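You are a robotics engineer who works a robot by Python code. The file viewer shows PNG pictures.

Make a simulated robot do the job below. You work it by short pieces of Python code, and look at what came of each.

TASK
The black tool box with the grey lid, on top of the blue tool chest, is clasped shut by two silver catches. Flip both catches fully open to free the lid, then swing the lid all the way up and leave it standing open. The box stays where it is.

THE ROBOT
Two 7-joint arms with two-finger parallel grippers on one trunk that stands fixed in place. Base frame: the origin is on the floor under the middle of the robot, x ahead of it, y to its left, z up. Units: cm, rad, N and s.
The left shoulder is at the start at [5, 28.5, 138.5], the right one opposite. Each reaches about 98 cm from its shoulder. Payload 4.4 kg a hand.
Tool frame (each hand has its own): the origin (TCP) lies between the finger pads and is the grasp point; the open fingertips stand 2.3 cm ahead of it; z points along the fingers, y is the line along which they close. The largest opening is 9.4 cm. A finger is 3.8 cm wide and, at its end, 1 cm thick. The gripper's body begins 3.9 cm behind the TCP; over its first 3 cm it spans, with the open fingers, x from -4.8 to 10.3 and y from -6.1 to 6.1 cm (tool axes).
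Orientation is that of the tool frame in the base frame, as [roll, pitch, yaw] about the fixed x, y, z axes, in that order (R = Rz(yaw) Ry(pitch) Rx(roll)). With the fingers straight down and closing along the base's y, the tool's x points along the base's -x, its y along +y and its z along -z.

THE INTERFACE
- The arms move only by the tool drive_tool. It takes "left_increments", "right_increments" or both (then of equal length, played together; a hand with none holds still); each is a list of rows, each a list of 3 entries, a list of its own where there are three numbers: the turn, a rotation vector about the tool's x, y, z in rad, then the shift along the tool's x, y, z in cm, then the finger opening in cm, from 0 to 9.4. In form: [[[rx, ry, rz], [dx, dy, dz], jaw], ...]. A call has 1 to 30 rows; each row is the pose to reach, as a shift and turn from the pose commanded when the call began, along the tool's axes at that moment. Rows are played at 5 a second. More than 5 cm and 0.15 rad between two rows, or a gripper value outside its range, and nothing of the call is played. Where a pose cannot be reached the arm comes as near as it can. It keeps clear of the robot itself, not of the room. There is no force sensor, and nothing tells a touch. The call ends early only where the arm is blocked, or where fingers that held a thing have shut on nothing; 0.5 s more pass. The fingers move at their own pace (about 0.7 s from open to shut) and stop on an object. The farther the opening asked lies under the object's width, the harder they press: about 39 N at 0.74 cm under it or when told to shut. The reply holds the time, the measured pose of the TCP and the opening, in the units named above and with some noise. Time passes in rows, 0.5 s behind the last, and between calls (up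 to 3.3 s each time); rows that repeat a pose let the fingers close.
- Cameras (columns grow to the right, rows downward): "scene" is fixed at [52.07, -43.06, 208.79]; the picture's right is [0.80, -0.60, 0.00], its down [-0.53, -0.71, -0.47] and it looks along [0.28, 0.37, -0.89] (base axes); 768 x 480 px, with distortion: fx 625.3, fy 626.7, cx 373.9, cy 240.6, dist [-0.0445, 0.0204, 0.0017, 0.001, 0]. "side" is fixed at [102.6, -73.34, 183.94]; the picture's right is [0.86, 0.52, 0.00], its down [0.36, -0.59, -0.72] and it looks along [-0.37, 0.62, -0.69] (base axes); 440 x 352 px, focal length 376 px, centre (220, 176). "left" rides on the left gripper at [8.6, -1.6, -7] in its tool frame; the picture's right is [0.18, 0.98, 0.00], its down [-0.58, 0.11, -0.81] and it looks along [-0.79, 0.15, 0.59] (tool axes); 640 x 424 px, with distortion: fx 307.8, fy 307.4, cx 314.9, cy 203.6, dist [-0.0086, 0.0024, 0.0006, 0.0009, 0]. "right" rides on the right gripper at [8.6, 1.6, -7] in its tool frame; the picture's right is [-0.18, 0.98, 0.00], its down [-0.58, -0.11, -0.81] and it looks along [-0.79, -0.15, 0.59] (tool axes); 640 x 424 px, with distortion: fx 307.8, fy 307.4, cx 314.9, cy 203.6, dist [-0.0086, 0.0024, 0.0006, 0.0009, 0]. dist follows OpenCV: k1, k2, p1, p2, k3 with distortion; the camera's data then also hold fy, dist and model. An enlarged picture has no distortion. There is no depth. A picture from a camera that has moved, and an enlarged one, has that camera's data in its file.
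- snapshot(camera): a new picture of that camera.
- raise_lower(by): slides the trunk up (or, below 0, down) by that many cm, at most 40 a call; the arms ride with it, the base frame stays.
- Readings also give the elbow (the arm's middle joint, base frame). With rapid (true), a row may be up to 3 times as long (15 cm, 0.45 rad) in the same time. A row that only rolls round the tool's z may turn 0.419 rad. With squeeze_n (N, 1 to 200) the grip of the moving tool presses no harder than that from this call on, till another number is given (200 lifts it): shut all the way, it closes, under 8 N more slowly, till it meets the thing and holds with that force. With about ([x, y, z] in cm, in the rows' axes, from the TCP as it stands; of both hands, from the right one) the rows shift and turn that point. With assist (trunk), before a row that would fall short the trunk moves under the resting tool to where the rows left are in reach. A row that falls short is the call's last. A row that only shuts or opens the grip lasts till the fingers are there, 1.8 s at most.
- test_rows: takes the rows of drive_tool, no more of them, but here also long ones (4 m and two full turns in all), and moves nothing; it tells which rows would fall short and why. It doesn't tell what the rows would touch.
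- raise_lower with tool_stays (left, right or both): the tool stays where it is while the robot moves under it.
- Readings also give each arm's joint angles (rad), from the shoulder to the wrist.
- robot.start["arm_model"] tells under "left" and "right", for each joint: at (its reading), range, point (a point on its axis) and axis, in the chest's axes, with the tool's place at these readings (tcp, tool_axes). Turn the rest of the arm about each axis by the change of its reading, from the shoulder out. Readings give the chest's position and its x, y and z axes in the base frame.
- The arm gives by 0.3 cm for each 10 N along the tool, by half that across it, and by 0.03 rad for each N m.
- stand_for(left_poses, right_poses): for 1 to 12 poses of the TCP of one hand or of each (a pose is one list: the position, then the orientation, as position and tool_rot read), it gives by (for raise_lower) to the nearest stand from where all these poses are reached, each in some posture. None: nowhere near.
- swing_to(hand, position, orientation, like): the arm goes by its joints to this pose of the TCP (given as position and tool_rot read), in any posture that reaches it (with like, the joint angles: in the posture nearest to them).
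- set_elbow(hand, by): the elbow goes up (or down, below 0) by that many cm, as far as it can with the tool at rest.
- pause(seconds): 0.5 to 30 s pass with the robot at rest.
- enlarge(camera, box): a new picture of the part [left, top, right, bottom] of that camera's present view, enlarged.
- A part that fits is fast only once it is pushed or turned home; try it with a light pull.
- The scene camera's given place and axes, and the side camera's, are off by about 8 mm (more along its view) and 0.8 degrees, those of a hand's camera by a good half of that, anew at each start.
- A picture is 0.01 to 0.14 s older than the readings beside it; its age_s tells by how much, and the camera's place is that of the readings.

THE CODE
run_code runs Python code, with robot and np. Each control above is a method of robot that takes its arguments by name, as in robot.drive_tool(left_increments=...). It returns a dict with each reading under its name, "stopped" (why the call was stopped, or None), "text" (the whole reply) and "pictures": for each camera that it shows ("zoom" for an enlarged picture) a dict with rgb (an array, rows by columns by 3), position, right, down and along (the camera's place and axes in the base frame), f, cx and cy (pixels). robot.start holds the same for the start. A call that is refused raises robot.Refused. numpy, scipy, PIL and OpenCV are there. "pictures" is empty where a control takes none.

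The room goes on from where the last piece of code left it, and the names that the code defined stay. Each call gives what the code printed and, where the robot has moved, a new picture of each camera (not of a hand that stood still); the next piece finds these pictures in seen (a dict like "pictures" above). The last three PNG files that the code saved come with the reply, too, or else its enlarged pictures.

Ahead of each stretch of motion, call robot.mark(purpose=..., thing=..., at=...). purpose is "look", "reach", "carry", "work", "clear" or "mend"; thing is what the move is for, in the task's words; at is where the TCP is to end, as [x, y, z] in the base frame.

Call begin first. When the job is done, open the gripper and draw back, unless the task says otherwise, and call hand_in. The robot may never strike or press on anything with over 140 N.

Request:
begin()

```text
The code runs in /workdir/runs/start0.
t: 0.0
left_position: [59.66, 9.89, 144.19]
left_tool_rot: [3.141, 0.001, -3.141]
left_grip_width: 9.4
left_joint angles: [2.044, 0.433, -1.7, 1.538, -1.147, 1.658, -2.046]
left_elbow: [39.75, 44.43, 156.34]
right_position: [45.69, -37.4, 144.64]
right_tool_rot: [-3.14, -0.001, 3.141]
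right_grip_width: 9.39
right_joint angles: [1.777, 1.14, -1.218, 2.016, -1.236, 2.011, -2.175]
right_elbow: [23.86, -65.88, 142.85]
trunk travel left (down, up): [-46.5, 9.9]
chest position: [0.0, -0.08, 138.54]
chest axes: [[1.0, 0.0, 0.0], [0.0, 1.0, 0.0], [0.0, 0.0, 1.0]]
at 0 s; pictures: scene, right, left, side
```

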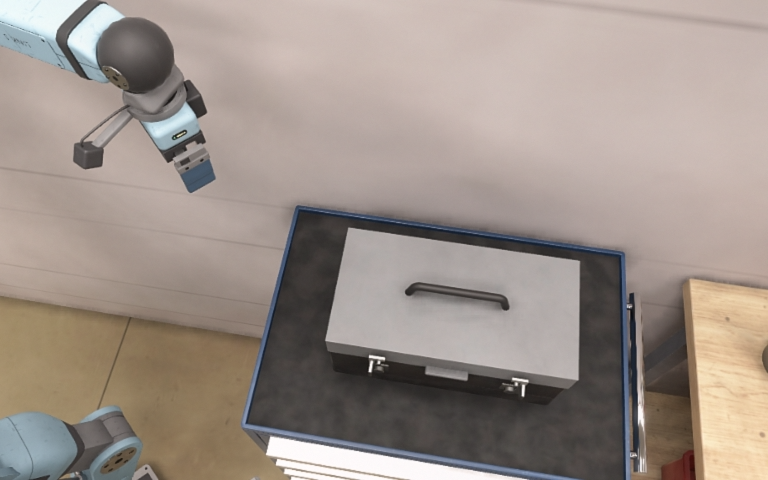

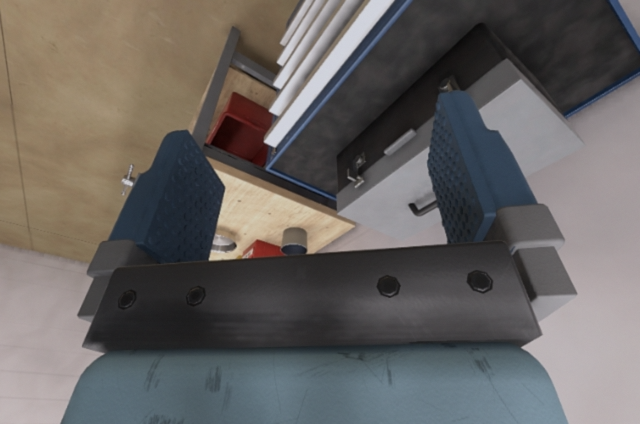

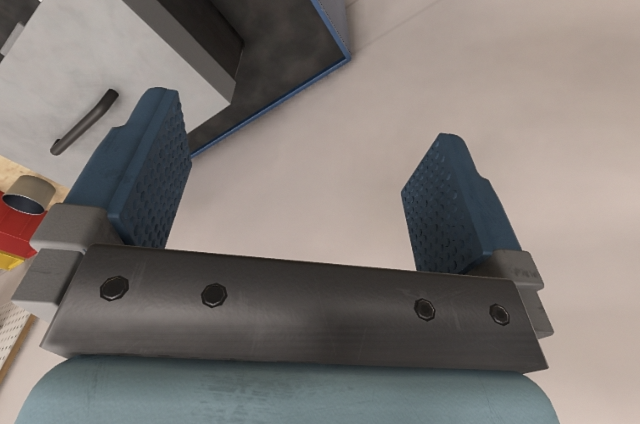

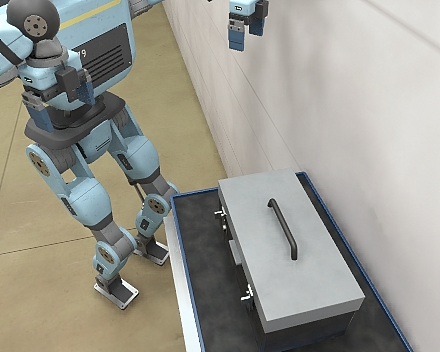

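```python
from PIL import Image
import pickle
S=robot.start
print(S.keys())
for k,p in S['pictures'].items():
    print(k,{a:(b if a!='rgb' else b.shape) for a,b in p.items()})
print(S['arm_model'])
z1=robot.enlarge(camera='scene',box=[340,325,420,395])
z2=robot.enlarge(camera='scene',box=[480,350,560,420])
z3=robot.enlarge(camera='scene',box=[310,210,600,420])
for i,z in enumerate([z1,z2,z3]):
    print({a:(b if a!='rgb' else b.shape) for a,b in z['pictures']['zoom'].items()})
    Image.fromarray(z['pictures']['zoom']['rgb']).save(f'z{i}.png')
```

```text
dict_keys(['stopped', 'text', 't', 'left_position', 'left_tool_rot', 'left_grip_width', 'left_joint angles', 'left_elbow', 'right_position', 'right_tool_rot', 'right_grip_width', 'right_joint angles', 'right_elbow', 'trunk travel left (down, up)', 'chest position', 'chest axes', 'pictures', 'arm_model'])
scene {'position': array([ 52.07, -43.06, 208.79]), 'right': array([ 0.8034, -0.5954,  0.    ]), 'down': array([-0.527 , -0.7111, -0.4653]), 'along': array([ 0.2771,  0.3738, -0.8852]), 'f': 625.3, 'cx': 373.9, 'cy': 240.6, 'fy': 626.7, 'dist': array([-0.0445,  0.0204,  0.0017,  0.001 ,  0.    ]), 'model': 'radial', 'age_s': 0.09, 'rgb': (480, 768, 3)}
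right {'position': array([ 37.01, -35.78, 151.4 ]), 'right': array([1.844e-01, 9.829e-01, 9.000e-04]), 'down': array([ 0.5811, -0.1098,  0.8064]), 'along': array([ 0.7927, -0.1483, -0.5914]), 'f': 307.8, 'cx': 314.9, 'cy': 203.6, 'fy': 307.4, 'dist': array([-0.0086,  0.0024,  0.0006,  0.0009,  0.    ]), 'model': 'radial', 'age_s': 0.053, 'rgb': (424, 640, 3)}
left {'position': array([ 51.05,   8.12, 151.13]), 'right': array([-0.1865,  0.9824, -0.001 ]), 'down': array([0.5815, 0.1112, 0.806 ]), 'along': array([ 0.7919,  0.1498, -0.592 ]), 'f': 307.8, 'cx': 314.9, 'cy': 203.6, 'fy': 307.4, 'dist': array([-0.0086,  0.0024,  0.0006,  0.0009,  0.    ]), 'model': 'radial', 'age_s': 0.053, 'rgb': (424, 640, 3)}
side {'position': array([102.6 , -73.34, 183.94]), 'right': array([0.8566, 0.5159, 0.    ]), 'down': array([ 0.3571, -0.5929, -0.7218]), 'along': array([-0.3724,  0.6183, -0.6921]), 'f': 376.0, 'cx': 220.0, 'cy': 176.0, 'age_s': 0.071, 'rgb': (352, 440, 3)}
{'left': {'at': [2.04396, 0.43267, -1.70082, 1.53781, -1.14581, 1.65806, -2.04465], 'range': [[-1.15192, 2.96706], [-0.40143, 2.56563], [-2.56563, 2.56563], [0.03491, 2.51327], [-2.86234, 2.86234], [-2.00713, 2.00713], [-3.00197, 3.00197]], 'point': [[5.0, 20.94, 0.0], [5.0, 28.5, 0.0], [15.18, 33.78, 5.21], [39.8, 44.31, 17.52], [47.22, 33.87, 19.47], [59.61, 9.77, 21.85], [59.61, 9.77, 16.35]], 'axis': [[0.0, -1.0, 0.0], [-0.4556, 0.0, 0.8902], [-0.8082, -0.4193, -0.4137], [0.4034, 0.1177, -0.9074], [-0.4556, 0.8859, -0.0877], [0.8893, 0.4574, 0.0003], [-0.0005, 0.0003, 1.0]], 'slides': [False, False, False, False, False, False, False], 'tcp': [59.62, 9.77, 5.65], 'tool_axes': [[-1.0, -0.0012, -0.0005], [-0.0012, 1.0, -0.0003], [0.0005, -0.0003, -1.0]]}, 'right': {'at': [1.77605, 1.1404, -1.21789, 2.01638, -1.23534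, 2.00992, -2.17416], 'range': [[-1.15192, 2.96706], [-0.40143, 2.56563], [-2.56563, 2.56563], [0.03491, 2.51327], [-2.86234, 2.86234], [-2.00713, 2.00713], [-3.00197, 3.00197]], 'point': [[5.0, -20.94, 0.0], [5.0, -28.5, 0.0], [10.15, -39.95, 1.07], [23.68, -65.89, 4.59], [31.66, -57.66, 10.64], [45.63, -37.39, 22.21], [45.63, -37.39, 16.71]], 'axis': [[0.0, -1.0, 0.0], [0.2038, 0.0, -0.979], [0.4085, -0.9088, 0.085], [-0.4987, -0.1442, 0.8547], [0.5138, 0.7449, 0.4255], [-0.8233, 0.5676, 0.0005], [-0.0002, 0.0006, -1.0]], 'slides': [False, False, False, False, False, False, False], 'tcp': [45.63, -37.38, 6.01], 'tool_axes': [[-1.0, 0.0002, 0.0002], [0.0002, 1.0, 0.0006], [-0.0002, 0.0006, -1.0]]}}
{'position': array([ 52.07, -43.06, 208.79]), 'right': array([ 0.8034, -0.5954,  0.    ]), 'down': array([-0.527 , -0.7111, -0.4653]), 'along': array([ 0.2771,  0.3738, -0.8852]), 'f': 4284.0, 'cx': 342.4, 'cy': -577.1, 'age_s': 0.09, 'rgb': (480, 768, 3)}
{'position': array([ 52.07, -43.06, 208.79]), 'right': array([ 0.8034, -0.5954,  0.    ]), 'down': array([-0.527 , -0.7111, -0.4653]), 'along': array([ 0.2771,  0.3738, -0.8852]), 'f': 4258.4, 'cx': -614.8, 'cy': -744.5, 'age_s': 0.09, 'rgb': (480, 768, 3)}
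{'position': array([ 52.07, -43.06, 208.79]), 'right': array([ 0.8034, -0.5954,  0.    ]), 'down': array([-0.527 , -0.7111, -0.4653]), 'along': array([ 0.2771,  0.3738, -0.8852]), 'f': 1423.4, 'cx': 198.0, 'cy': 70.1, 'age_s': 0.09, 'rgb': (480, 768, 3)}
at 0 s; pictures: z0.png, z1.png, z2.png
```

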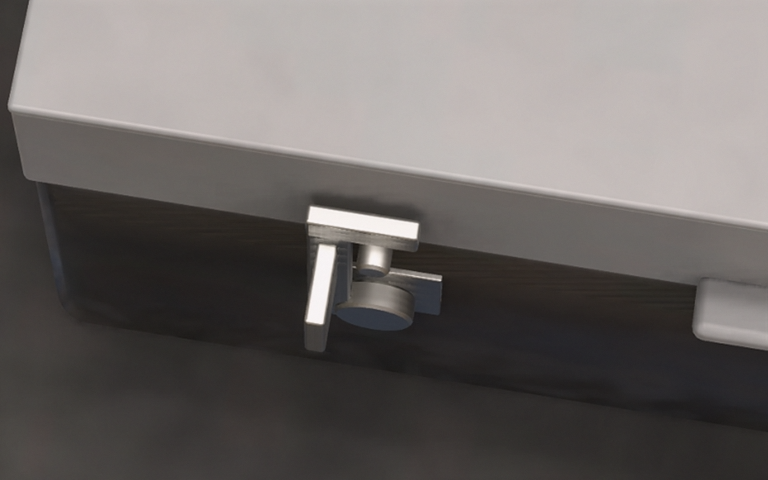

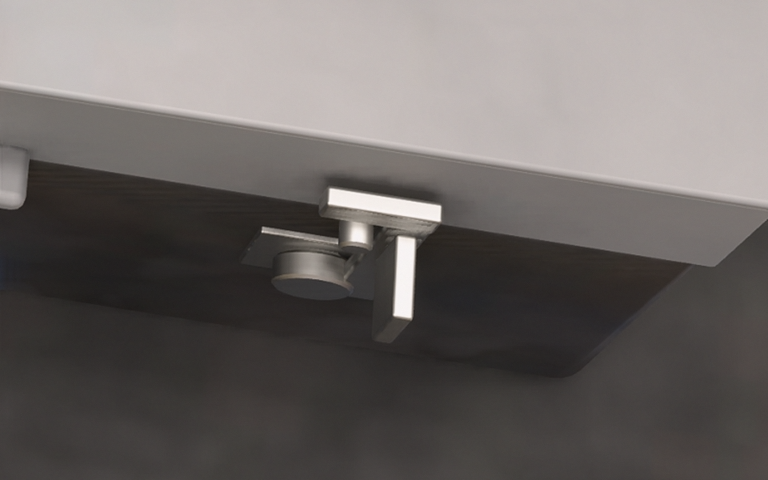

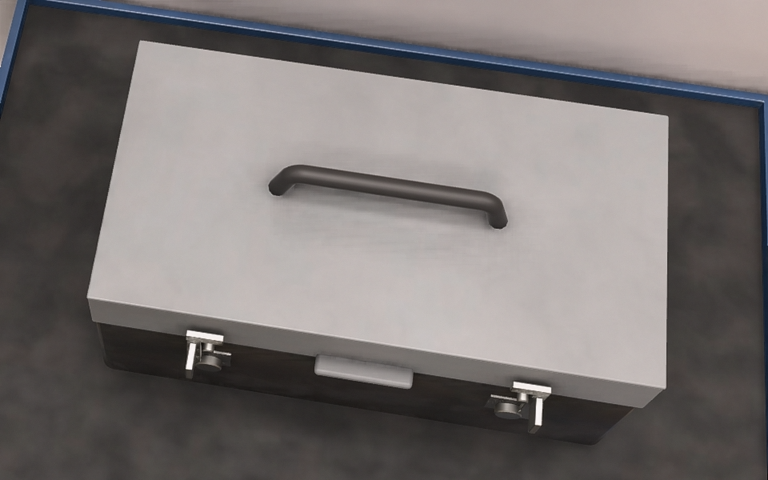

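```python
z4=robot.enlarge(camera='side',box=[200,195,245,240])
z5=robot.enlarge(camera='side',box=[225,275,270,320])
z6=robot.enlarge(camera='right',box=[325,140,385,200])
for i,z in enumerate([z4,z5,z6]):
    print({a:(b if a!='rgb' else b.shape) for a,b in z['pictures']['zoom'].items()})
    Image.fromarray(z['pictures']['zoom']['rgb']).save(f'z{i}.png')
```

```text
{'position': array([102.6 , -73.34, 183.94]), 'right': array([0.8566, 0.5159, 0.    ]), 'down': array([ 0.3571, -0.5929, -0.7218]), 'along': array([-0.3724,  0.6183, -0.6921]), 'f': 2941.5, 'cx': 200.4, 'cy': -148.6, 'age_s': 0.071, 'rgb': (352, 440, 3)}
{'position': array([102.6 , -73.34, 183.94]), 'right': array([0.8566, 0.5159, 0.    ]), 'down': array([ 0.3571, -0.5929, -0.7218]), 'along': array([-0.3724,  0.6183, -0.6921]), 'f': 2941.5, 'cx': 4.9, 'cy': -774.4, 'age_s': 0.071, 'rgb': (352, 440, 3)}
{'position': array([ 37.01, -35.78, 151.4 ]), 'right': array([1.844e-01, 9.829e-01, 9.000e-04]), 'down': array([ 0.5811, -0.1098,  0.8064]), 'along': array([ 0.7927, -0.1483, -0.5914]), 'f': 2161.9, 'cx': 38.2, 'cy': 447.4, 'age_s': 0.053, 'rgb': (422, 640, 3)}
at 0 s; pictures: z0.png, z1.png, z2.png
```

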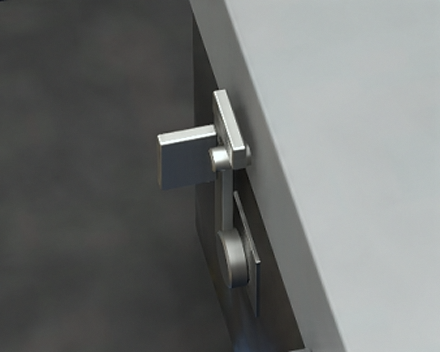

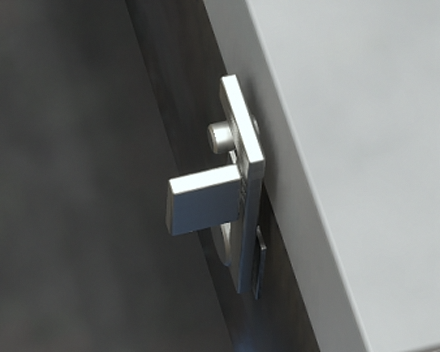

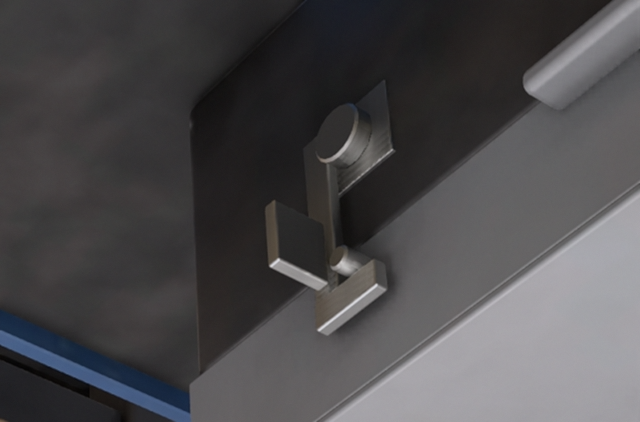

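```python
import cv2
from scipy.spatial.transform import Rotation as Rot
from scipy.optimize import least_squares
np.set_printoptions(precision=3,suppress=True)
def ray(p,u,v):
    fy=p.get('fy',p['f'])
    if 'dist' in p:
        K=np.array([[p['f'],0,p['cx']],[0,fy,p['cy']],[0,0,1.]])
        x,y=cv2.undistortPoints(np.array([[[u,v]]],float),K,np.array(p['dist']))[0,0]
    else:
        x,y=(u-p['cx'])/p['f'],(v-p['cy'])/fy
    d=x*np.array(p['right'])+y*np.array(p['down'])+np.array(p['along'])
    return np.array(p['position'],float),d/np.linalg.norm(d)
def proj(p,X):
    X=np.atleast_2d(X).astype(float)-p['position']
    c=np.stack([X@p['right'],X@p['down'],X@p['along']],1)
    fy=p.get('fy',p['f'])
    K=np.array([[p['f'],0,p['cx']],[0,fy,p['cy']],[0,0,1.]])
    return cv2.projectPoints(c,np.zeros(3),np.zeros(3),K,np.array(p.get('dist',np.zeros(5)),float))[0][:,0]
def tri(obs):
    A=np.zeros((3,3));b=np.zeros(3);rs=[ray(*o) for o in obs]
    for o,d in rs:
        M=np.eye(3)-np.outer(d,d);A+=M;b+=M@o
    X=np.linalg.solve(A,b)
    return X,np.array([np.linalg.norm(np.cross(X-o,d)) for o,d in rs])
P=S['pictures']
Z=lambda z:z['pictures']['zoom']
print('FL top',tri([(P['scene'],326,341),(P['side'],218,181),(P['right'],507,58)]))
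print('FR top',tri([(P['scene'],579,380),(P['side'],266,320),(P['right'],337,213)]))
print('BL top',tri([(P['scene'],349,228),(P['side'],293,168),(P['right'],583,143),(P['left'],230,103)]))
print('BR top',tri([(P['scene'],580,261),(P['side'],364,297)]))
print('R tab tip top outer',tri([(Z(z2),411,319),(Z(z5),173,195),(Z(z6),269,265)]))
print('R tab tip top inner',tri([(Z(z2),394,316),(Z(z5),169,181),(Z(z6),279,259)]))
print('R hook top outer front',tri([(Z(z2),441,222),(Z(z5),248,165),(Z(z6),317,331)]))
print('R pin',tri([(Z(z2),355,248),(Z(z5),212,139),(Z(z6),338,258)]))
print('L tab tip top inner',tri([(Z(z1),324,324),(Z(z4),161,145)]))
print('L pin',tri([(Z(z1),372,272),(Z(z4),214,160)]))
print('L pivot',tri([(Z(z1),374,318),(Z(z4),224,261)]))
print('R pivot',tri([(Z(z2),311,289),(Z(z6),336,133)]))
za=robot.enlarge(camera='right',box=[420,20,600,160])
zb=robot.enlarge(camera='side',box=[200,150,320,250])
zc=robot.enlarge(camera='side',box=[235,250,375,352])
for i,z in enumerate([za,zb,zc]):
    Image.fromarray(z['pictures']['zoom']['rgb']).save(f'z{i}.png')
```

```text
FL top (array([ 64.591, -12.304, 111.145]), array([0.844, 1.517, 1.971]))
FR top (array([ 92.933, -40.954, 113.357]), array([0.298, 0.677, 0.472]))
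BL top (array([ 79.971,   1.661, 113.536]), array([0.113, 0.904, 0.466, 0.559]))
BR top (array([107.643, -26.621, 114.265]), array([0.42, 0.42]))
R tab tip top outer (array([ 85.884, -37.648, 109.402]), array([0.233, 0.576, 0.351]))
R tab tip top inner (array([ 85.605, -37.352, 109.446]), array([0.245, 0.564, 0.327]))
R hook top outer front (array([ 87.518, -36.489, 110.776]), array([0.221, 0.546, 0.335]))
R pin (array([ 85.998, -35.625, 109.36 ]), array([0.248, 0.586, 0.348]))
L tab tip top inner (array([ 68.653, -19.982, 109.736]), array([0.279, 0.279]))
L pin (array([ 70.38 , -19.565, 109.566]), array([0.337, 0.337]))
L pivot (array([ 70.676, -19.301, 104.187]), array([0.302, 0.302]))
R pivot (array([ 86.058, -35.551, 104.031]), array([0.024, 0.024]))
at 0 s; pictures: z0.png, z1.png, z2.png
```

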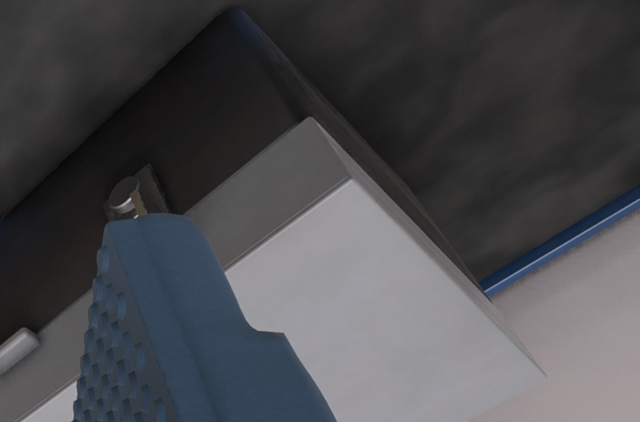

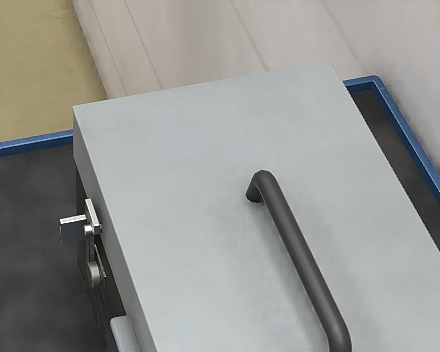

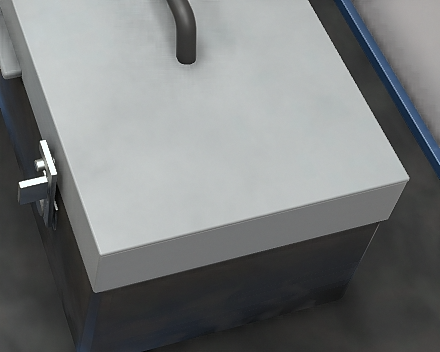

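```python
zd=robot.enlarge(camera='left',box=[120,0,370,165])
ze=robot.enlarge(camera='right',box=[330,100,450,220])
zf=robot.enlarge(camera='scene',box=[405,345,485,395])
for i,z in enumerate([zd,ze,zf]):
    Image.fromarray(z['pictures']['zoom']['rgb']).save(f'z{i}.png')
```

```text
at 0 s; pictures: z0.png, z1.png, z2.png
```

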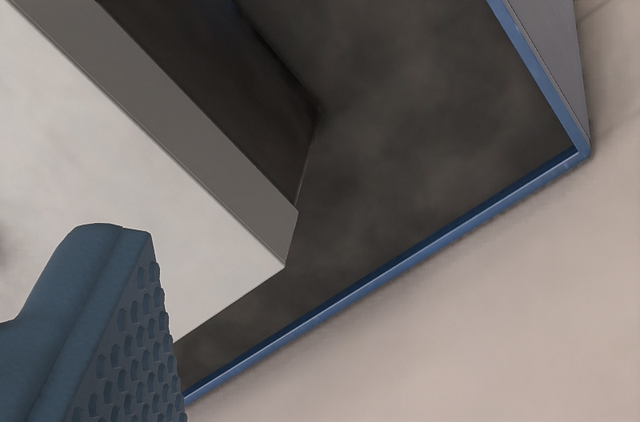

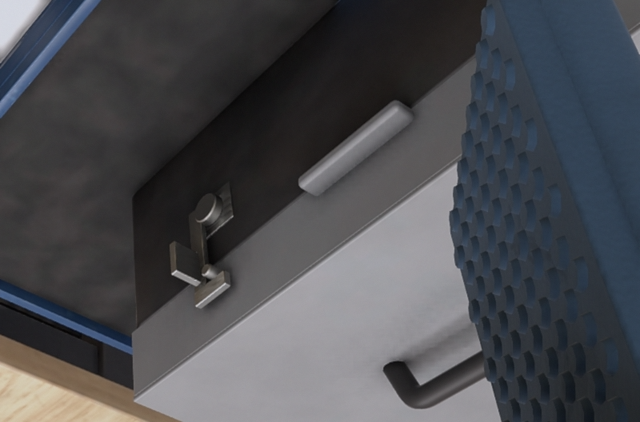

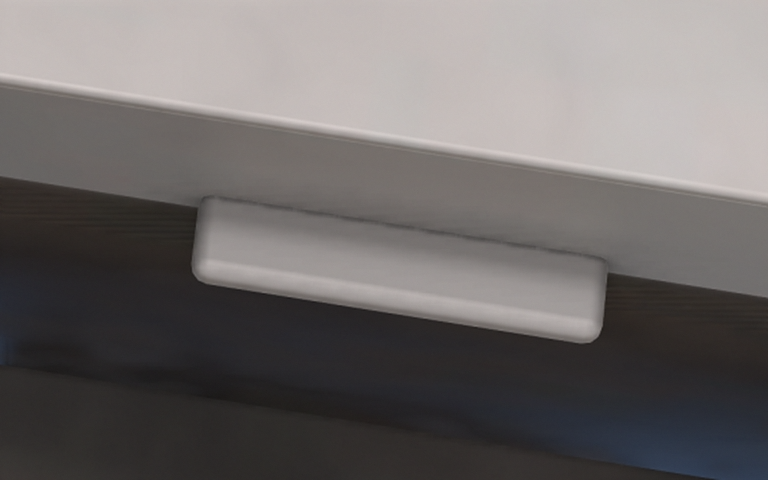

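```python
zg=robot.enlarge(camera='scene',box=[150,130,240,200])
zh=robot.enlarge(camera='side',box=[210,0,280,60])
zi=robot.enlarge(camera='side',box=[15,65,105,140])
for i,z in enumerate([zg,zh,zi]):
    Image.fromarray(z['pictures']['zoom']['rgb']).save(f'z{i}.png')
```

```text
at 0 s; pictures: z0.png, z1.png, z2.png
```

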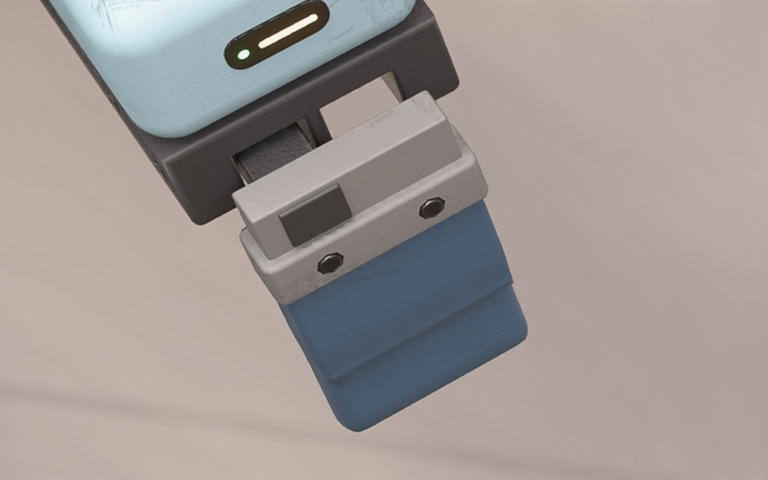

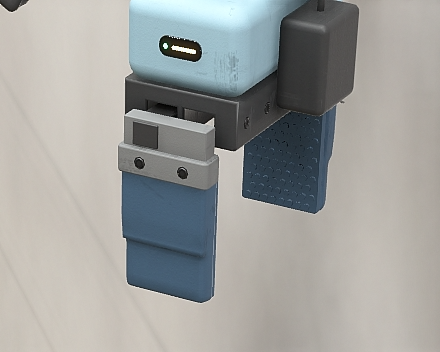

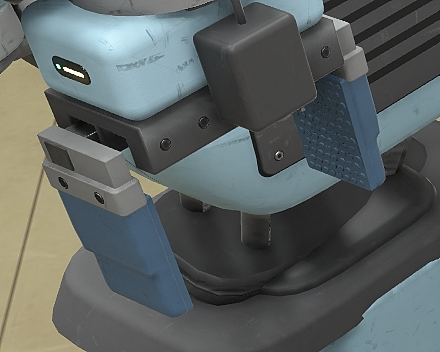

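```python
def corr(p,c):
    # c: 3 shift (cam axes), 3 rotvec (cam axes)
    R=np.stack([p['right'],p['down'],p['along']],1)
    U,_,Vt=np.linalg.svd(R);R=U@Vt
    q=dict(p);q['position']=np.array(p['position'])+R@c[:3]
    R2=R@Rot.from_rotvec(c[3:]).as_matrix()
    q['right'],q['down'],q['along']=R2.T
    return q
cams=['scene','side','left','right']
par0=dict(Ox=79,Oy=-27,Oz=113.5,yaw=-0.79,W=20,D=20,Hl=4,
  uc=11,zpiv=-9.5,npiv=-1.2,zpin=-4,npin=-1.4,tu0=1,tu1=1.4,tn=-3,tz1=-4,tz0=-6,hu=1.5,hui=-1,hn=-0.8,hz=-2.7,
  lu=3.5,ln=-1.8,lz=-4)
def Bf(m):
    u=np.array([np.cos(m['yaw']),np.sin(m['yaw']),0]);n=np.array([-u[1],u[0],0])
    return np.array([m['Ox'],m['Oy'],m['Oz']]),np.stack([u,n,[0,0,1]],1)
def pts(m):
    d={}
    for s,k in((-1,'L'),(1,'R')):
        d['F'+k]=(s*m['W'],0,0);d['B'+k]=(s*m['W'],m['D'],0)
        d['F'+k+'b']=(s*m['W'],0,-m['Hl']);d['B'+k+'b']=(s*m['W'],m['D'],-m['Hl'])
        d[k+'piv']=(s*m['uc'],m['npiv'],m['zpiv']);d[k+'pin']=(s*m['uc'],m['npin'],m['zpin'])
        d[k+'ti']=(s*(m['uc']+m['tu0']),m['tn'],m['tz1']);d[k+'to']=(s*(m['uc']+m['tu1']),m['tn'],m['tz1'])
        d[k+'tib']=(s*(m['uc']+m['tu0']),m['tn'],m['tz0']);d[k+'tob']=(s*(m['uc']+m['tu1']),m['tn'],m['tz0'])
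        d[k+'ho']=(s*(m['uc']+m['hu']),m['hn'],m['hz']);d[k+'hi']=(s*(m['uc']+m['hui']),m['hn'],m['hz'])
    O,B=Bf(m)
    return {k:O+B@np.array(v) for k,v in d.items()}
OBS=[]
def add(cam,p,sig,**kw):
    for k,v in kw.items(): OBS.append((cam,p,k,np.array(v,float),sig))
add('scene',Z(z3),1.5,BL=(139,41),BR=(668,116),FR=(666,388),FL=(88,297),FLb=(92,320),FRb=(644,408))
add('scene',Z(z1),3,FL=(9,105),FLb=(24,178),Lti=(324,324),Lto=(307,321),Ltib=(324,352),Ltob=(305,348),Lho=(308,222),Lhi=(418,239),Lpin=(372,272),Lpiv=(373,317))
add('scene',Z(z2),3,FRb=(715,266),Rto=(411,319),Rti=(394,316),Rtib=(373,340),Rtob=(391,343),Rho=(441,222),Rhi=(328,204),Rpin=(355,248),Rpiv=(311,289))
add('right',Z(za),2,FL=(353,179),FLb=(311,117),BL=(547,376),Lpiv=(124,190))
add('side',Z(zb),2,FL=(73,105),BL=(331,62))
add('side',Z(zc),2,FR=(100,256),FRb=(96,293),BR=(409,180),BRb=(388,219))
add('left',Z(zd),2,BL=(285,266),BLb=(298,212))
add('right',Z(ze),2,FR=(134,400),FRb=(133,333))
add('right',Z(z6),2.5,Rto=(269,265),Rti=(279,259),Rtob=(265,207),Rtib=(275,200),Rho=(317,331),Rhi=(377,284),Rpin=(338,258),Rpiv=(336,133),FRb=(190,384))
add('side',Z(z5),3,Rto=(173,195),Rti=(169,181),Rtob=(171,236),Rho=(248,165),Rhi=(220,77),Rpin=(212,139))
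add('side',Z(z4),3,Lti=(161,145),Lto=(158,135),Ltib=(162,191),Lho=(214,91),Lhi=(233,149),Lpin=(214,160),Lpiv=(224,261))
lp=np.array([59.62,9.77-0.08,138.54+5.65]);lp=(lp+np.array(S['left_position']))/2
rp=np.array([45.63,-37.38-0.08,138.54+6.01]);rp=(rp+np.array(S['right_position']))/2
FIX=[('scene',Z(zg),lp+[-1.9,-5.7,-2.3],(346,437),12),('scene',Z(zg),lp+[1.9,-5.7,-2.3],(532,337),12),
('side',Z(zh),lp+[-1.9,-5.7,-2.3],(127,286),4),('side',Z(zh),lp+[1.9,-5.7,-2.3],(210,304),4),
('side',Z(zh),lp+[-1.9,4.7,-2.3],(243,197),4),('side',Z(zh),lp+[1.9,4.7,-2.3],(319,214),4),
('side',Z(zi),rp+[-1.9,-5.7,-2.3],(108,289),4),('side',Z(zi),rp+[1.9,-5.7,-2.3],(177,319),4),('side',Z(zi),rp+[1.9,4.7,-2.3],(372,192),4)]
keys=list(par0)
def fit(verbose=True):
    def res(x):
        m=dict(zip(keys,x));C={c:x[len(keys)+6*i:len(keys)+6*i+6] for i,c in enumerate(cams)}
        Q=pts(m);r=[]
        for cam,p,k,uv,s in OBS: r+=list((proj(corr(p,C[cam]),Q[k])[0]-uv)/s)
        for cam,p,X,uv,s in FIX: r+=list((proj(corr(p,C[cam]),X)[0]-uv)/s)
        for c in cams:
            k=1 if c in('scene','side') else 0.55
            r+=list(C[c]/(k*np.array([.5,.5,.8,.009,.009,.009])))
        r+=[(m[k]-par0[k])/50 for k in keys]
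        return np.array(r)
    s=least_squares(res,np.r_[[par0[k] for k in keys],np.zeros(24)],x_scale='jac')
    x=s.x;m=dict(zip(keys,x));C={c:x[len(keys)+6*i:len(keys)+6*i+6] for i,c in enumerate(cams)}
    sd=np.sqrt(np.diag(np.linalg.inv(s.jac.T@s.jac)))
    if verbose:
        print({k:(round(m[k],3),round(e,3)) for k,e in zip(keys,sd)});print(C)
        r=s.fun
        for i,o in enumerate(OBS+FIX):
            if np.abs(r[2*i:2*i+2]).max()>1.2: print(o[0],o[2],r[2*i:2*i+2])
        print('rms',np.sqrt(np.mean(r**2)))
    return m,C
M,C=fit()
```

```text
{'Ox': (np.float64(78.799), np.float64(0.148)), 'Oy': (np.float64(-27.246), np.float64(0.133)), 'Oz': (np.float64(113.883), np.float64(0.205)), 'yaw': (np.float64(-0.789), np.float64(0.003)), 'W': (np.float64(19.892), np.float64(0.066)), 'D': (np.float64(20.654), np.float64(0.099)), 'Hl': (np.float64(5.333), np.float64(0.087)), 'uc': (np.float64(11.159), np.float64(0.046)), 'zpiv': (np.float64(-9.357), np.float64(0.127)), 'npiv': (np.float64(-0.932), np.float64(0.065)), 'zpin': (np.float64(-4.015), np.float64(0.109)), 'npin': (np.float64(-1.336), np.float64(0.056)), 'tu0': (np.float64(0.936), np.float64(0.042)), 'tu1': (np.float64(1.359), np.float64(0.041)), 'tn': (np.float64(-2.826), np.float64(0.043)), 'tz1': (np.float64(-3.912), np.float64(0.093)), 'tz0': (np.float64(-6.226), np.float64(0.1)), 'hu': (np.float64(1.65), np.float64(0.049)), 'hui': (np.float64(-0.971), np.float64(0.048)), 'hn': (np.float64(-0.859), np.float64(0.047)), 'hz': (np.float64(-2.558), np.float64(0.093)), 'lu': (np.float64(3.5), np.float64(50.0)), 'ln': (np.float64(-1.8), np.float64(50.0)), 'lz': (np.float64(-4.0), np.float64(50.0))}
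{'scene': array([-0.105,  0.176, -0.283, -0.001,  0.   , -0.01 ]), 'side': array([-0.543,  0.452, -0.114,  0.002, -0.004,  0.002]), 'left': array([ 0.076, -0.036, -0.008,  0.001,  0.001,  0.001]), 'right': array([-0.062,  0.044, -0.345, -0.007, -0.001, -0.008])}
rms 0.366217754804726
at 0 s; pictures: none, as the robot has not moved
```

```python
O,B=Bf(M)
tob=lambda X:(np.array(X)-O)@B
tow=lambda b:O+B@np.array(b,float)
def T(*obs):
    X,e=tri([(corr(p,C[c]),u,v) for c,p,u,v in obs]);return tob(X),e
def onplane(c,p,u,v,ax,val):
    o,d=ray(corr(p,C[c]),u,v);o=tob(o);d=d@B
    return o+d*(val-o[ax])/d[ax]
print('lip top root L',onplane('scene',Z(zf),203,196,1,0),'R',onplane('scene',Z(zf),607,259,1,0))
print('lip root right cam',onplane('right',Z(ze),315,196,1,0),onplane('right',Z(ze),415,117,1,0))
print('lip R front corner',T(('scene',Z(zf),600,332),('right',Z(z6),524,82)))
print('lip L front corner',T(('scene',Z(zf),195,270),('right',Z(ze),397,102)))
print('handle R foot',T(('scene',Z(z3),498,221),('side',Z(zc),186,59),('right',Z(ze),394,368)))
print('handle L foot',T(('scene',Z(z3),277,188),('side',Z(zb),255,196),('left',P['left'],113,94)))
print('handle R bend',T(('scene',Z(z3),492,199),('right',Z(ze),418,400),('side',P['side'],295,245)))
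print('chest BL corner',T(('scene',P['scene'],297,207),('side',Z(zb),376,78),('left',Z(zd),586,154)))
print('chest FL corner',T(('scene',P['scene'],243,427),('side',P['side'],171,196)))
print('chest FR corner',onplane('right',P['right'],265,170,2,-19))
print('chest BR corner',onplane('scene',P['scene'],624,253,2,-19))
print('box bottom FR',T(('scene',Z(z2),570,377),('right',Z(z6),191,115)))
print('box bottom FL',T(('scene',Z(z1),66,318),('right',Z(za),234,7)))
print('box bottom BL',onplane('left',Z(zd),320,112,0,-19.5))
print('wall foot',onplane('scene',P['scene'],0,296,2,-O[2]),onplane('scene',P['scene'],260,338,2,-O[2]),onplane('side',P['side'],162,10,2,-O[2]),onplane('side',P['side'],226,175,2,-O[2]))
for k in['left_position','right_position','left_elbow','right_elbow']:print(k,tob(S[k]))
print('shoulders',tob([5,28.5,138.5]),tob([5,-28.5,138.5]))
Q=pts(M)
for k in ['Lti','Rti','Lpiv','Rpiv']:print(k,Q[k],np.linalg.norm(Q[k]-[5,28.5,138.5]),np.linalg.norm(Q[k]-[5,-28.5,138.5]))
```

```text
lip top root L [-3.44   0.    -4.812] R [ 3.464  0.    -4.764]
lip root right cam [ 3.57   0.    -4.682] [-3.37   0.    -4.636]
lip R front corner (array([ 3.5  , -1.23 , -4.969]), array([0.025, 0.025]))
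lip L front corner (array([-3.401, -1.291, -4.879]), array([0.02, 0.02]))
handle R foot (array([ 7.982, 10.245,  0.109]), array([0.042, 0.025, 0.029]))
handle L foot (array([-7.92 , 10.266,  0.171]), array([0.099, 0.06 , 0.141]))
handle R bend (array([ 6.841, 10.41 ,  3.192]), array([0.099, 0.225, 0.201]))
chest BL corner (array([-33.512,  32.906, -16.851]), array([0.135, 0.027, 0.162]))
chest FL corner (array([-33.306, -12.416, -16.819]), array([0.077, 0.077]))
chest FR corner [ 36.139 -11.512 -19.   ]
chest BR corner [ 34.507  34.173 -19.   ]
box bottom FR (array([ 19.373,   0.092, -17.267]), array([0.071, 0.071]))
box bottom FL (array([-19.611,  -0.066, -16.824]), array([0.178, 0.178]))
box bottom BL [-19.5    20.5   -17.584]
wall foot [-155.15    33.472 -113.883] [ -57.277   33.574 -113.883] [-463.514   29.251 -113.883] [-137.314   32.871 -113.883]
left_position [-39.832  12.601  30.307]
right_position [-16.135 -30.642  30.757]
left_elbow [-78.367  22.824  42.457]
right_elbow [-11.321 -66.202  28.967]
shoulders [-91.561 -13.054  24.617] [-51.13  -53.231  24.617]
Lti [ 68.268 -20.659 109.971] 85.04972953741003 69.84476038587843
Rti [ 85.319 -37.818 109.971] 107.99620904370838 85.74337397870406
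Lpiv [ 70.272 -19.988 104.526] 88.12352953435011 74.07495356732922
Rpiv [ 86.003 -35.819 104.526] 108.86978232321471 88.14351953812233
at 0 s; pictures: none, as the robot has not moved
```

```python
def RA(p,yaw=0,roll=0):
    # tool axes in the box frame: pitch p down, fingers closing along u; roll about tool z; yaw about vertical
    p=np.radians(p)
    z=np.array([0,np.cos(p),-np.sin(p)]);x=np.array([0,-np.sin(p),-np.cos(p)]);y=np.cross(z,x)
    return Rot.from_euler('z',yaw,degrees=True).as_matrix()@np.stack([x,y,z],1)@Rot.from_euler('z',roll,degrees=True).as_matrix()
def pose_b(pt_b,Rb,pt_tool=(0,0,0)):
    return tow(np.array(pt_b,float)-Rb@np.array(pt_tool,float)),B@Rb
def as6(ps): return [float(a) for a in ps[0]]+[float(a) for a in Rot.from_matrix(ps[1]).as_euler('xyz')]
CMD=[rp.copy(),Rot.from_euler('xyz',[np.pi,0,np.pi]).as_matrix(),9.4]
def rows_of(path):
    p0,R0,_=CMD
    return [[[float(a) for a in Rot.from_matrix(R0.T@R).as_rotvec()],[float(a) for a in R0.T@(p-p0)],float(g)] for p,R,g in path]
def steps(path):
    q=[CMD]+list(path)
    return max(np.linalg.norm(b[0]-a[0]) for a,b in zip(q,q[1:])),max(Rot.from_matrix(a[1].T@b[1]).magnitude() for a,b in zip(q,q[1:]))
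def meas(r): return np.array(r['right_position']),Rot.from_euler('xyz',r['right_tool_rot']).as_matrix()
def go(path,**kw):
    global CMD,last
    r=robot.drive_tool(right_increments=rows_of(path),**kw);last=r
    CMD=[path[-1][0].copy(),path[-1][1].copy(),path[-1][2]]
    p,R=meas(r)
    print('stopped',r['stopped'],'| t',r['t'],'| tcp box',tob(p),'err box',(p-CMD[0])@B,'rot err',Rot.from_matrix(CMD[1].T@R).as_rotvec(),'grip',r['right_grip_width'],'q',r['right_joint angles'],'elbow',tob(r['right_elbow']),'chest',r.get('chest position'))
    if r['stopped']: print(r['text'])
    return r
def slerp(R0,R1,t): return R0@Rot.from_rotvec(t*Rot.from_matrix(R0.T@R1).as_rotvec()).as_matrix()
ease=lambda N:(1-np.cos(np.pi*np.arange(1,N+1)/N))/2
CORN=(-1.9,0,2.3)
tests={'Lstart':pose_b((-10.5,-1.4,-4.8),RA(55),CORN),'Lend':pose_b((-15.2,-1.4,-9.3),RA(55),CORN),
'Rstart':pose_b((10.5,-1.4,-4.8),RA(55),CORN),'Rend':pose_b((15.2,-1.4,-9.6),RA(55),CORN),'Rend2':pose_b((16,-1.4,-11.5),RA(55),CORN)}
for ro in(90,-90):
    tests[f'lip{ro}']=pose_b((0,-0.4,-5.6),RA(10,0,ro),(0,0,2.3))
    tests[f'mid{ro}']=pose_b((-1,9,12),RA(15,-10,ro),(0,0,1))
    tests[f'end{ro}']=pose_b((-1,27.5,15),RA(20,-20,ro),(0,0,0.5))
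for k,ps in tests.items():
    r=robot.test_rows(right_increments=rows_of([(ps[0],ps[1],0)]))
    print(k,np.round(as6(ps),2),'wrist dist',round(np.linalg.norm(ps[0]-16.2*ps[1][:,2]-[5,-28.5,138.5]),1),r['text'])
```

```text
Lstart [ 68.36 -22.81 109.88  -3.14   0.61  -2.36] wrist dist 58.8 every row is in reach
Lend [ 65.05 -19.48 105.38  -3.14   0.61  -2.36] wrist dist 57.1 every row is in reach
Rstart [ 83.17 -37.71 109.88  -3.14   0.61  -2.36] wrist dist 74.9 right hand would fall short: row 1 (row 1: joint 7 at its end (1 is at the shoulder); short by 19.5 cm and 0.367 rad; another posture of the arm reaches the last pose; with assist the robot looks for a place from which the rows are in reach)
Rend [ 86.48 -41.04 105.08  -3.14   0.61  -2.36] wrist dist 79.9 right hand would fall short: row 1 (row 1: joint 7 at its end (1 is at the shoulder); short by 24.5 cm and 0.419 rad; another posture of the arm reaches the last pose; with assist the robot looks for a place from which the rows are in reach)
Rend2 [ 87.04 -41.61 103.18  -3.14   0.61  -2.36] wrist dist 81.0 right hand would fall short: row 1 (row 1: joint 7 at its end (1 is at the shoulder); short by 25.7 cm and 0.419 rad; another posture of the arm reaches the last pose; with assist the robot looks for a place from which the rows are in reach)
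lip90 [ 76.91 -29.12 108.68   1.75   0.     2.35] wrist dist 67.4 every row is in reach
mid90 [ 83.68 -20.74 126.14   1.83   0.     2.18] wrist dist 66.4 every row is in reach
end90 [ 97.17  -7.35 129.05   1.92   0.     2.  ] wrist dist 79.8 every row is in reach
lip-90 [ 76.91 -29.12 108.68  -1.75   0.    -0.79] wrist dist 67.4 right hand would fall short: row 1 (row 1: joint 5, 7 at its end (1 is at the shoulder); short by 12.3 cm and 0.681 rad; another posture of the arm reaches the last pose; with assist the robot looks for a place from which the rows are in reach)
mid-90 [ 83.68 -20.74 126.14  -1.83   0.    -0.96] wrist dist 66.4 right hand would fall short: row 1 (row 1: joint 5, 7 at its end (1 is at the shoulder); short by 3.5 cm and 0.209 rad; another posture of the arm reaches the last pose; with assist the robot looks for a place from which the rows are in reach)
end-90 [ 97.17  -7.35 129.05  -1.92   0.    -1.14] wrist dist 79.8 right hand would fall short: row 1 (row 1: joint 3, 7 at its end (1 is at the shoulder); short by 2.2 cm and 0.07 rad; another posture of the arm reaches the last pose; with assist the robot looks for a place from which the rows are in reach)
at 0 s; pictures: scene, side
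```

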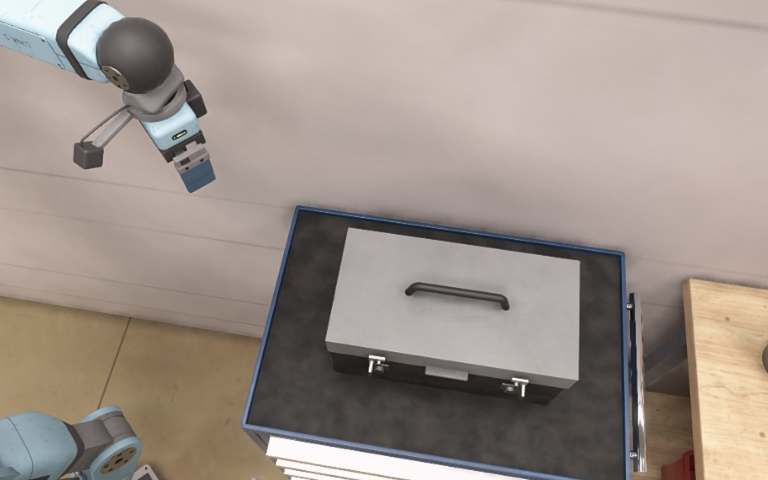

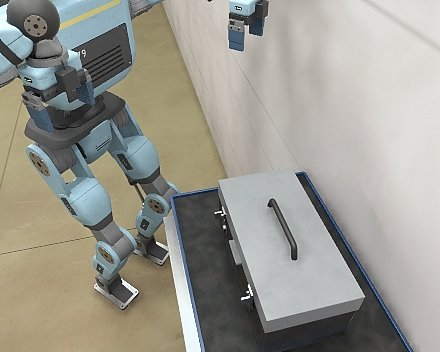

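```python
AM=S['arm_model']['right'];q0=np.array(AM['at']);RG=np.array(AM['range']);CH=np.array(S['chest position'])
def fk(q,ch=None):
    ch=CH if ch is None else ch
    R=np.eye(3);t=np.zeros(3);Ps=[];As=[]
    for i in range(7):
        p=R@np.array(AM['point'][i])+t;a=np.array(AM['axis'][i]);a=R@(a/np.linalg.norm(a))
        Ps.append(p+ch);As.append(a)
        Ri=Rot.from_rotvec(a*(q[i]-q0[i])).as_matrix();R=Ri@R;t=Ri@(t-p)+p
    return R@np.array(AM['tcp'])+t+ch,R@np.array(AM['tool_axes']).T,np.array(Ps),np.array(As)
def ik(q,p,R,ch=None,it=30):
    q=q.copy()
    for _ in range(it):
        pp,RR,Ps,As=fk(q,ch)
        e=np.r_[(p-pp)/30,Rot.from_matrix(R@RR.T).as_rotvec()]
        if np.linalg.norm(e)<1e-4:break
        J=np.r_[np.cross(As,pp-Ps).T/30,As.T]
        q+=J.T@np.linalg.solve(J@J.T+1e-4*np.eye(6),e)
    return q,np.linalg.norm(e)
def seq(names,ch=None):
    q=q0.copy();p,R,_,_=fk(q,ch)
    for k,(p1,R1) in names:
        for t in np.linspace(0,1,15)[1:]: q,e=ik(q,p+(p1-p)*t,slerp(R,R1,t),ch)
        p,R=p1,R1
        print(k,np.round(q,2),round(e,3),'elbow',np.round(tob(fk(q,ch)[2][3]),0),'LIM' if ((q<RG[:,0])|(q>RG[:,1])).any() else '')
seq([(k,tests[k]) for k in['Lstart','Lend','Rstart','Rend','lip90','mid90','end90']])
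print()
TIP=(0,0,2.3)
sB=[('Ls',pose_b((-9.7,-2,-5),RA(25,0,90),TIP)),('Le',pose_b((-14.5,-2,-9.3),RA(25,0,90),TIP)),('Rs',pose_b((9.7,-2,-5),RA(25,0,90),TIP)),('Re',pose_b((14.5,-2,-9.3),RA(25,0,90),TIP))]+[(k,tests[k]) for k in['lip90','mid90','end90']]
seq(sB)
print(robot.test_rows(right_increments=rows_of([(p,R,0) for k,(p,R) in sB]))['text'])
print(RA(25,0,90))
sA=[(k,tests[k]) for k in['Lstart','Lend','Rstart','Rend','lip90','mid90','end90']]
print(robot.test_rows(right_increments=rows_of([(p,R,0) for k,(p,R) in sA]))['text'])
```

```text
Lstart [ 1.19  0.8  -1.41  1.64 -1.88  0.86 -3.08] 0.0 elbow [-10. -53.  14.] LIM
Lend [ 1.12  0.78 -1.45  1.7  -2.03  0.82 -2.94] 0.0 elbow [-11. -53.  11.] 
Rstart [ 1.24  0.66 -1.3   0.94 -1.46  0.95 -3.79] 0.0 elbow [-11. -47.  14.] LIM
Rend [ 1.22  0.5  -1.24  0.57 -1.38  0.98 -4.08] 0.0 elbow [-13. -41.  12.] LIM
lip90 [ 0.78  0.72 -0.92  1.31 -0.81  0.36 -2.94] 0.0 elbow [-16. -55.   2.] 
mid90 [ 1.73  0.62 -2.04  1.36 -0.7  -0.1  -2.2 ] 0.0 elbow [-10. -45.  29.] 
end90 [ 1.72  0.   -2.38  0.57 -0.37  0.1  -2.  ] 0.0 elbow [-23. -23.  30.] 

Ls [ 1.    0.88 -1.31  1.67 -1.91  0.28 -1.62] 0.0 elbow [-12. -58.  10.] 
Le [ 0.81  0.82 -1.19  1.72 -2.22  0.31 -1.42] 0.0 elbow [-14. -58.   5.] 
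Rs [ 1.02  0.72 -1.08  1.04 -1.01  0.61 -2.68] 0.0 elbow [-12. -52.   8.] 
Re [ 1.03  0.57 -0.98  0.69 -0.93  0.76 -2.95] 0.0 elbow [-14. -46.   7.] 
lip90 [ 0.76  0.71 -0.88  1.31 -0.88  0.38 -2.9 ] 0.0 elbow [-16. -55.   2.] 
mid90 [ 1.75  0.61 -2.07  1.36 -0.8  -0.11 -2.09] 0.0 elbow [-10. -45.  30.] 
end90 [ 1.72  0.01 -2.35  0.57 -0.48  0.1  -1.92] 0.0 elbow [-22. -23.  29.] 
every row is in reach
[[-1.    -0.     0.   ]
 [-0.     0.423  0.906]
 [-0.     0.906 -0.423]]
right hand would fall short: row 3, 4, 5, 6 (row 3: joint 7 at its end (1 is at the shoulder); short by 20.3 cm and 0.0 rad; another posture of the arm reaches the last pose; with assist the robot looks for a place from which the rows are in reach)
at 0 s; pictures: scene, side
```

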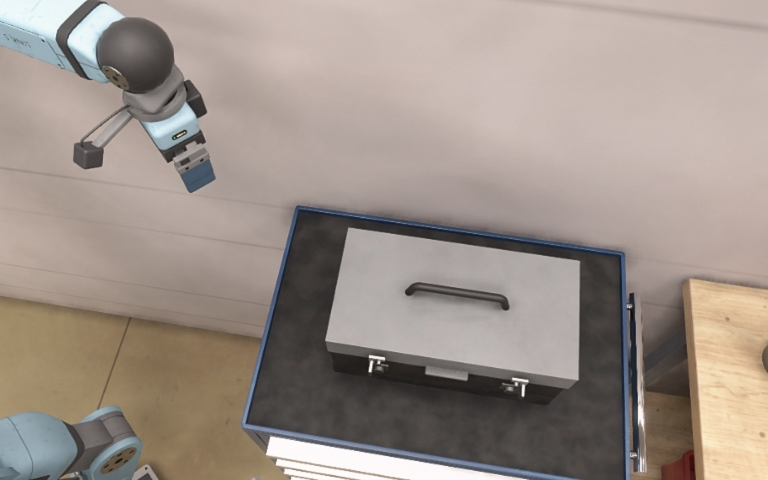

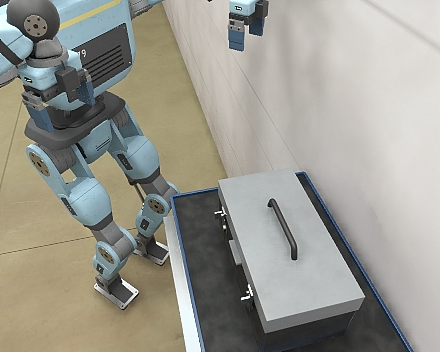

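```python
def prof(N,ramp=3):
    v=np.minimum(1,np.minimum(np.arange(N)+0.7,N-np.arange(N)-0.3)/ramp)
    return np.cumsum(v)/v.sum()
def line(p1,R1,g1,vmax=3.6,wmax=0.13,N=None):
    p0,R0,g0=CMD
    L=np.linalg.norm(p1-p0);A=Rot.from_matrix(R0.T@R1).magnitude()
    for n in range(2,31):
        s=prof(n);d=np.diff(np.r_[0,s]).max()
        if d*L<=vmax and d*A<=wmax: break
    if N: s=prof(N)
    return [(p0+(p1-p0)*t,slerp(R0,R1,t),g0+(g1-g0)*min(1,t*1.3)) for t in s]
RB=RA(15,0,90)
pre=pose_b(np.array([-9.6,-1.5,-5.85])-5*RB[:,2],RB,TIP)
path=line(*pre,0)
print(len(path),steps(path))
t=robot.test_rows(right_increments=rows_of(path))['text'];print(t)
if 'every row' in t:
    robot.mark(purpose='reach',thing='left silver catch',at=[float(a) for a in pose_b((-9.6,-1.5,-5.85),RB,TIP)[0]])
    go(path)
```

```text
15 (np.float64(3.3589505488547386), 0.12077961173787959)
every row is in reach
stopped None | t 3.5 | tcp box [-9.707 -8.44  -4.023] err box [-0.107  0.111 -0.062] rot err [-0.003 -0.002  0.001] grip 0.0 q [0.85, 0.969, -1.216, 1.728, -1.395, 0.087, -2.187] elbow [-13.764 -62.886   8.267] chest [0.0, -0.08, 138.58]
at 4 s; pictures: scene, right, side
```

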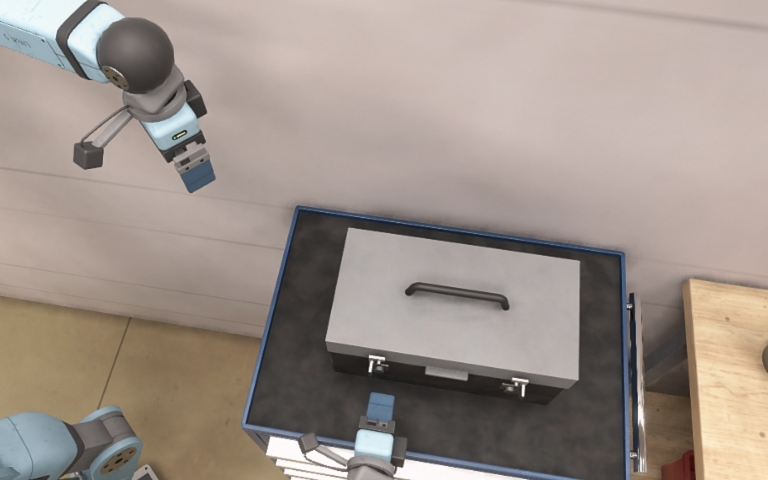

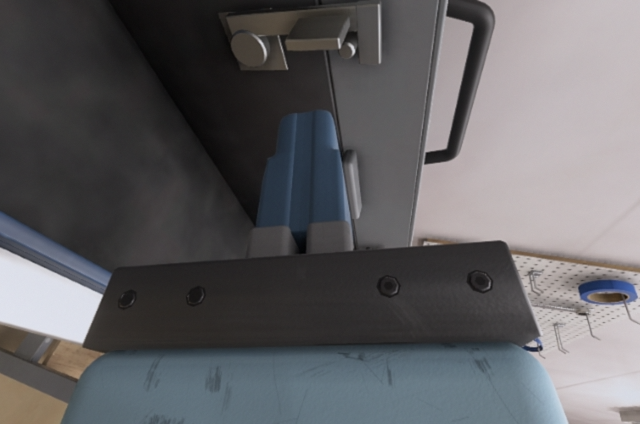

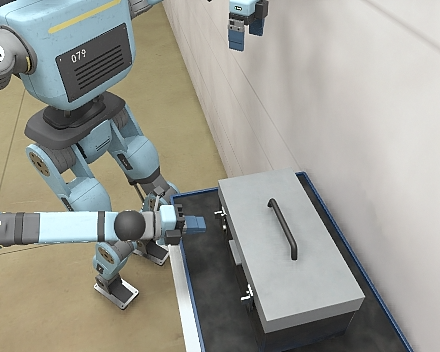

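```python
def fingerpts(p,R,g):
    return [p+R@np.array([x,s*(g/2+y),2.3]) for x in(-1.9,1.9) for s in(-1,1) for y in(0,1)]
def show(cam,box,name,extra=(),model=True,scale=1):
    z=robot.enlarge(camera=cam,box=box);p=Z(z);im=np.ascontiguousarray(p['rgb']).copy()
    if scale!=1: im=cv2.resize(im,None,fx=scale,fy=scale,interpolation=cv2.INTER_CUBIC)
    pc=corr(p,C[cam])
    def dot(X,col):
        if (np.array(X)-pc['position'])@pc['along']<1:return
        u,v=proj(pc,X)[0]*scale
        if abs(u)<5e3 and abs(v)<5e3: cv2.circle(im,(int(round(u)),int(round(v))),2,col,-1)
    if model:
        for X in pts(M).values(): dot(X,(255,0,0))
    for X in extra: dot(X,(0,255,0))
    Image.fromarray(im).save(name);return p
sn=robot.snapshot(camera='right');print(sn['text'])
pm,Rm=meas(last);fp=fingerpts(pm,Rm,0)
a1=show('right',[205,0,405,133],'z0.png',fp)
a2=show('scene',[340,345,420,425],'z1.png',fp)
a3=show('side',[175,195,240,245],'z2.png',fp)
print(a1['position'],seen['right']['position'],pm+Rm@np.array([8.6,1.6,-7]))
```

```text
taken
[ 55.61 -24.55 113.2 ] [ 55.61 -24.55 113.2 ] [ 55.405 -24.671 113.209]
at 4 s; pictures: z0.png, z1.png, z2.png
```

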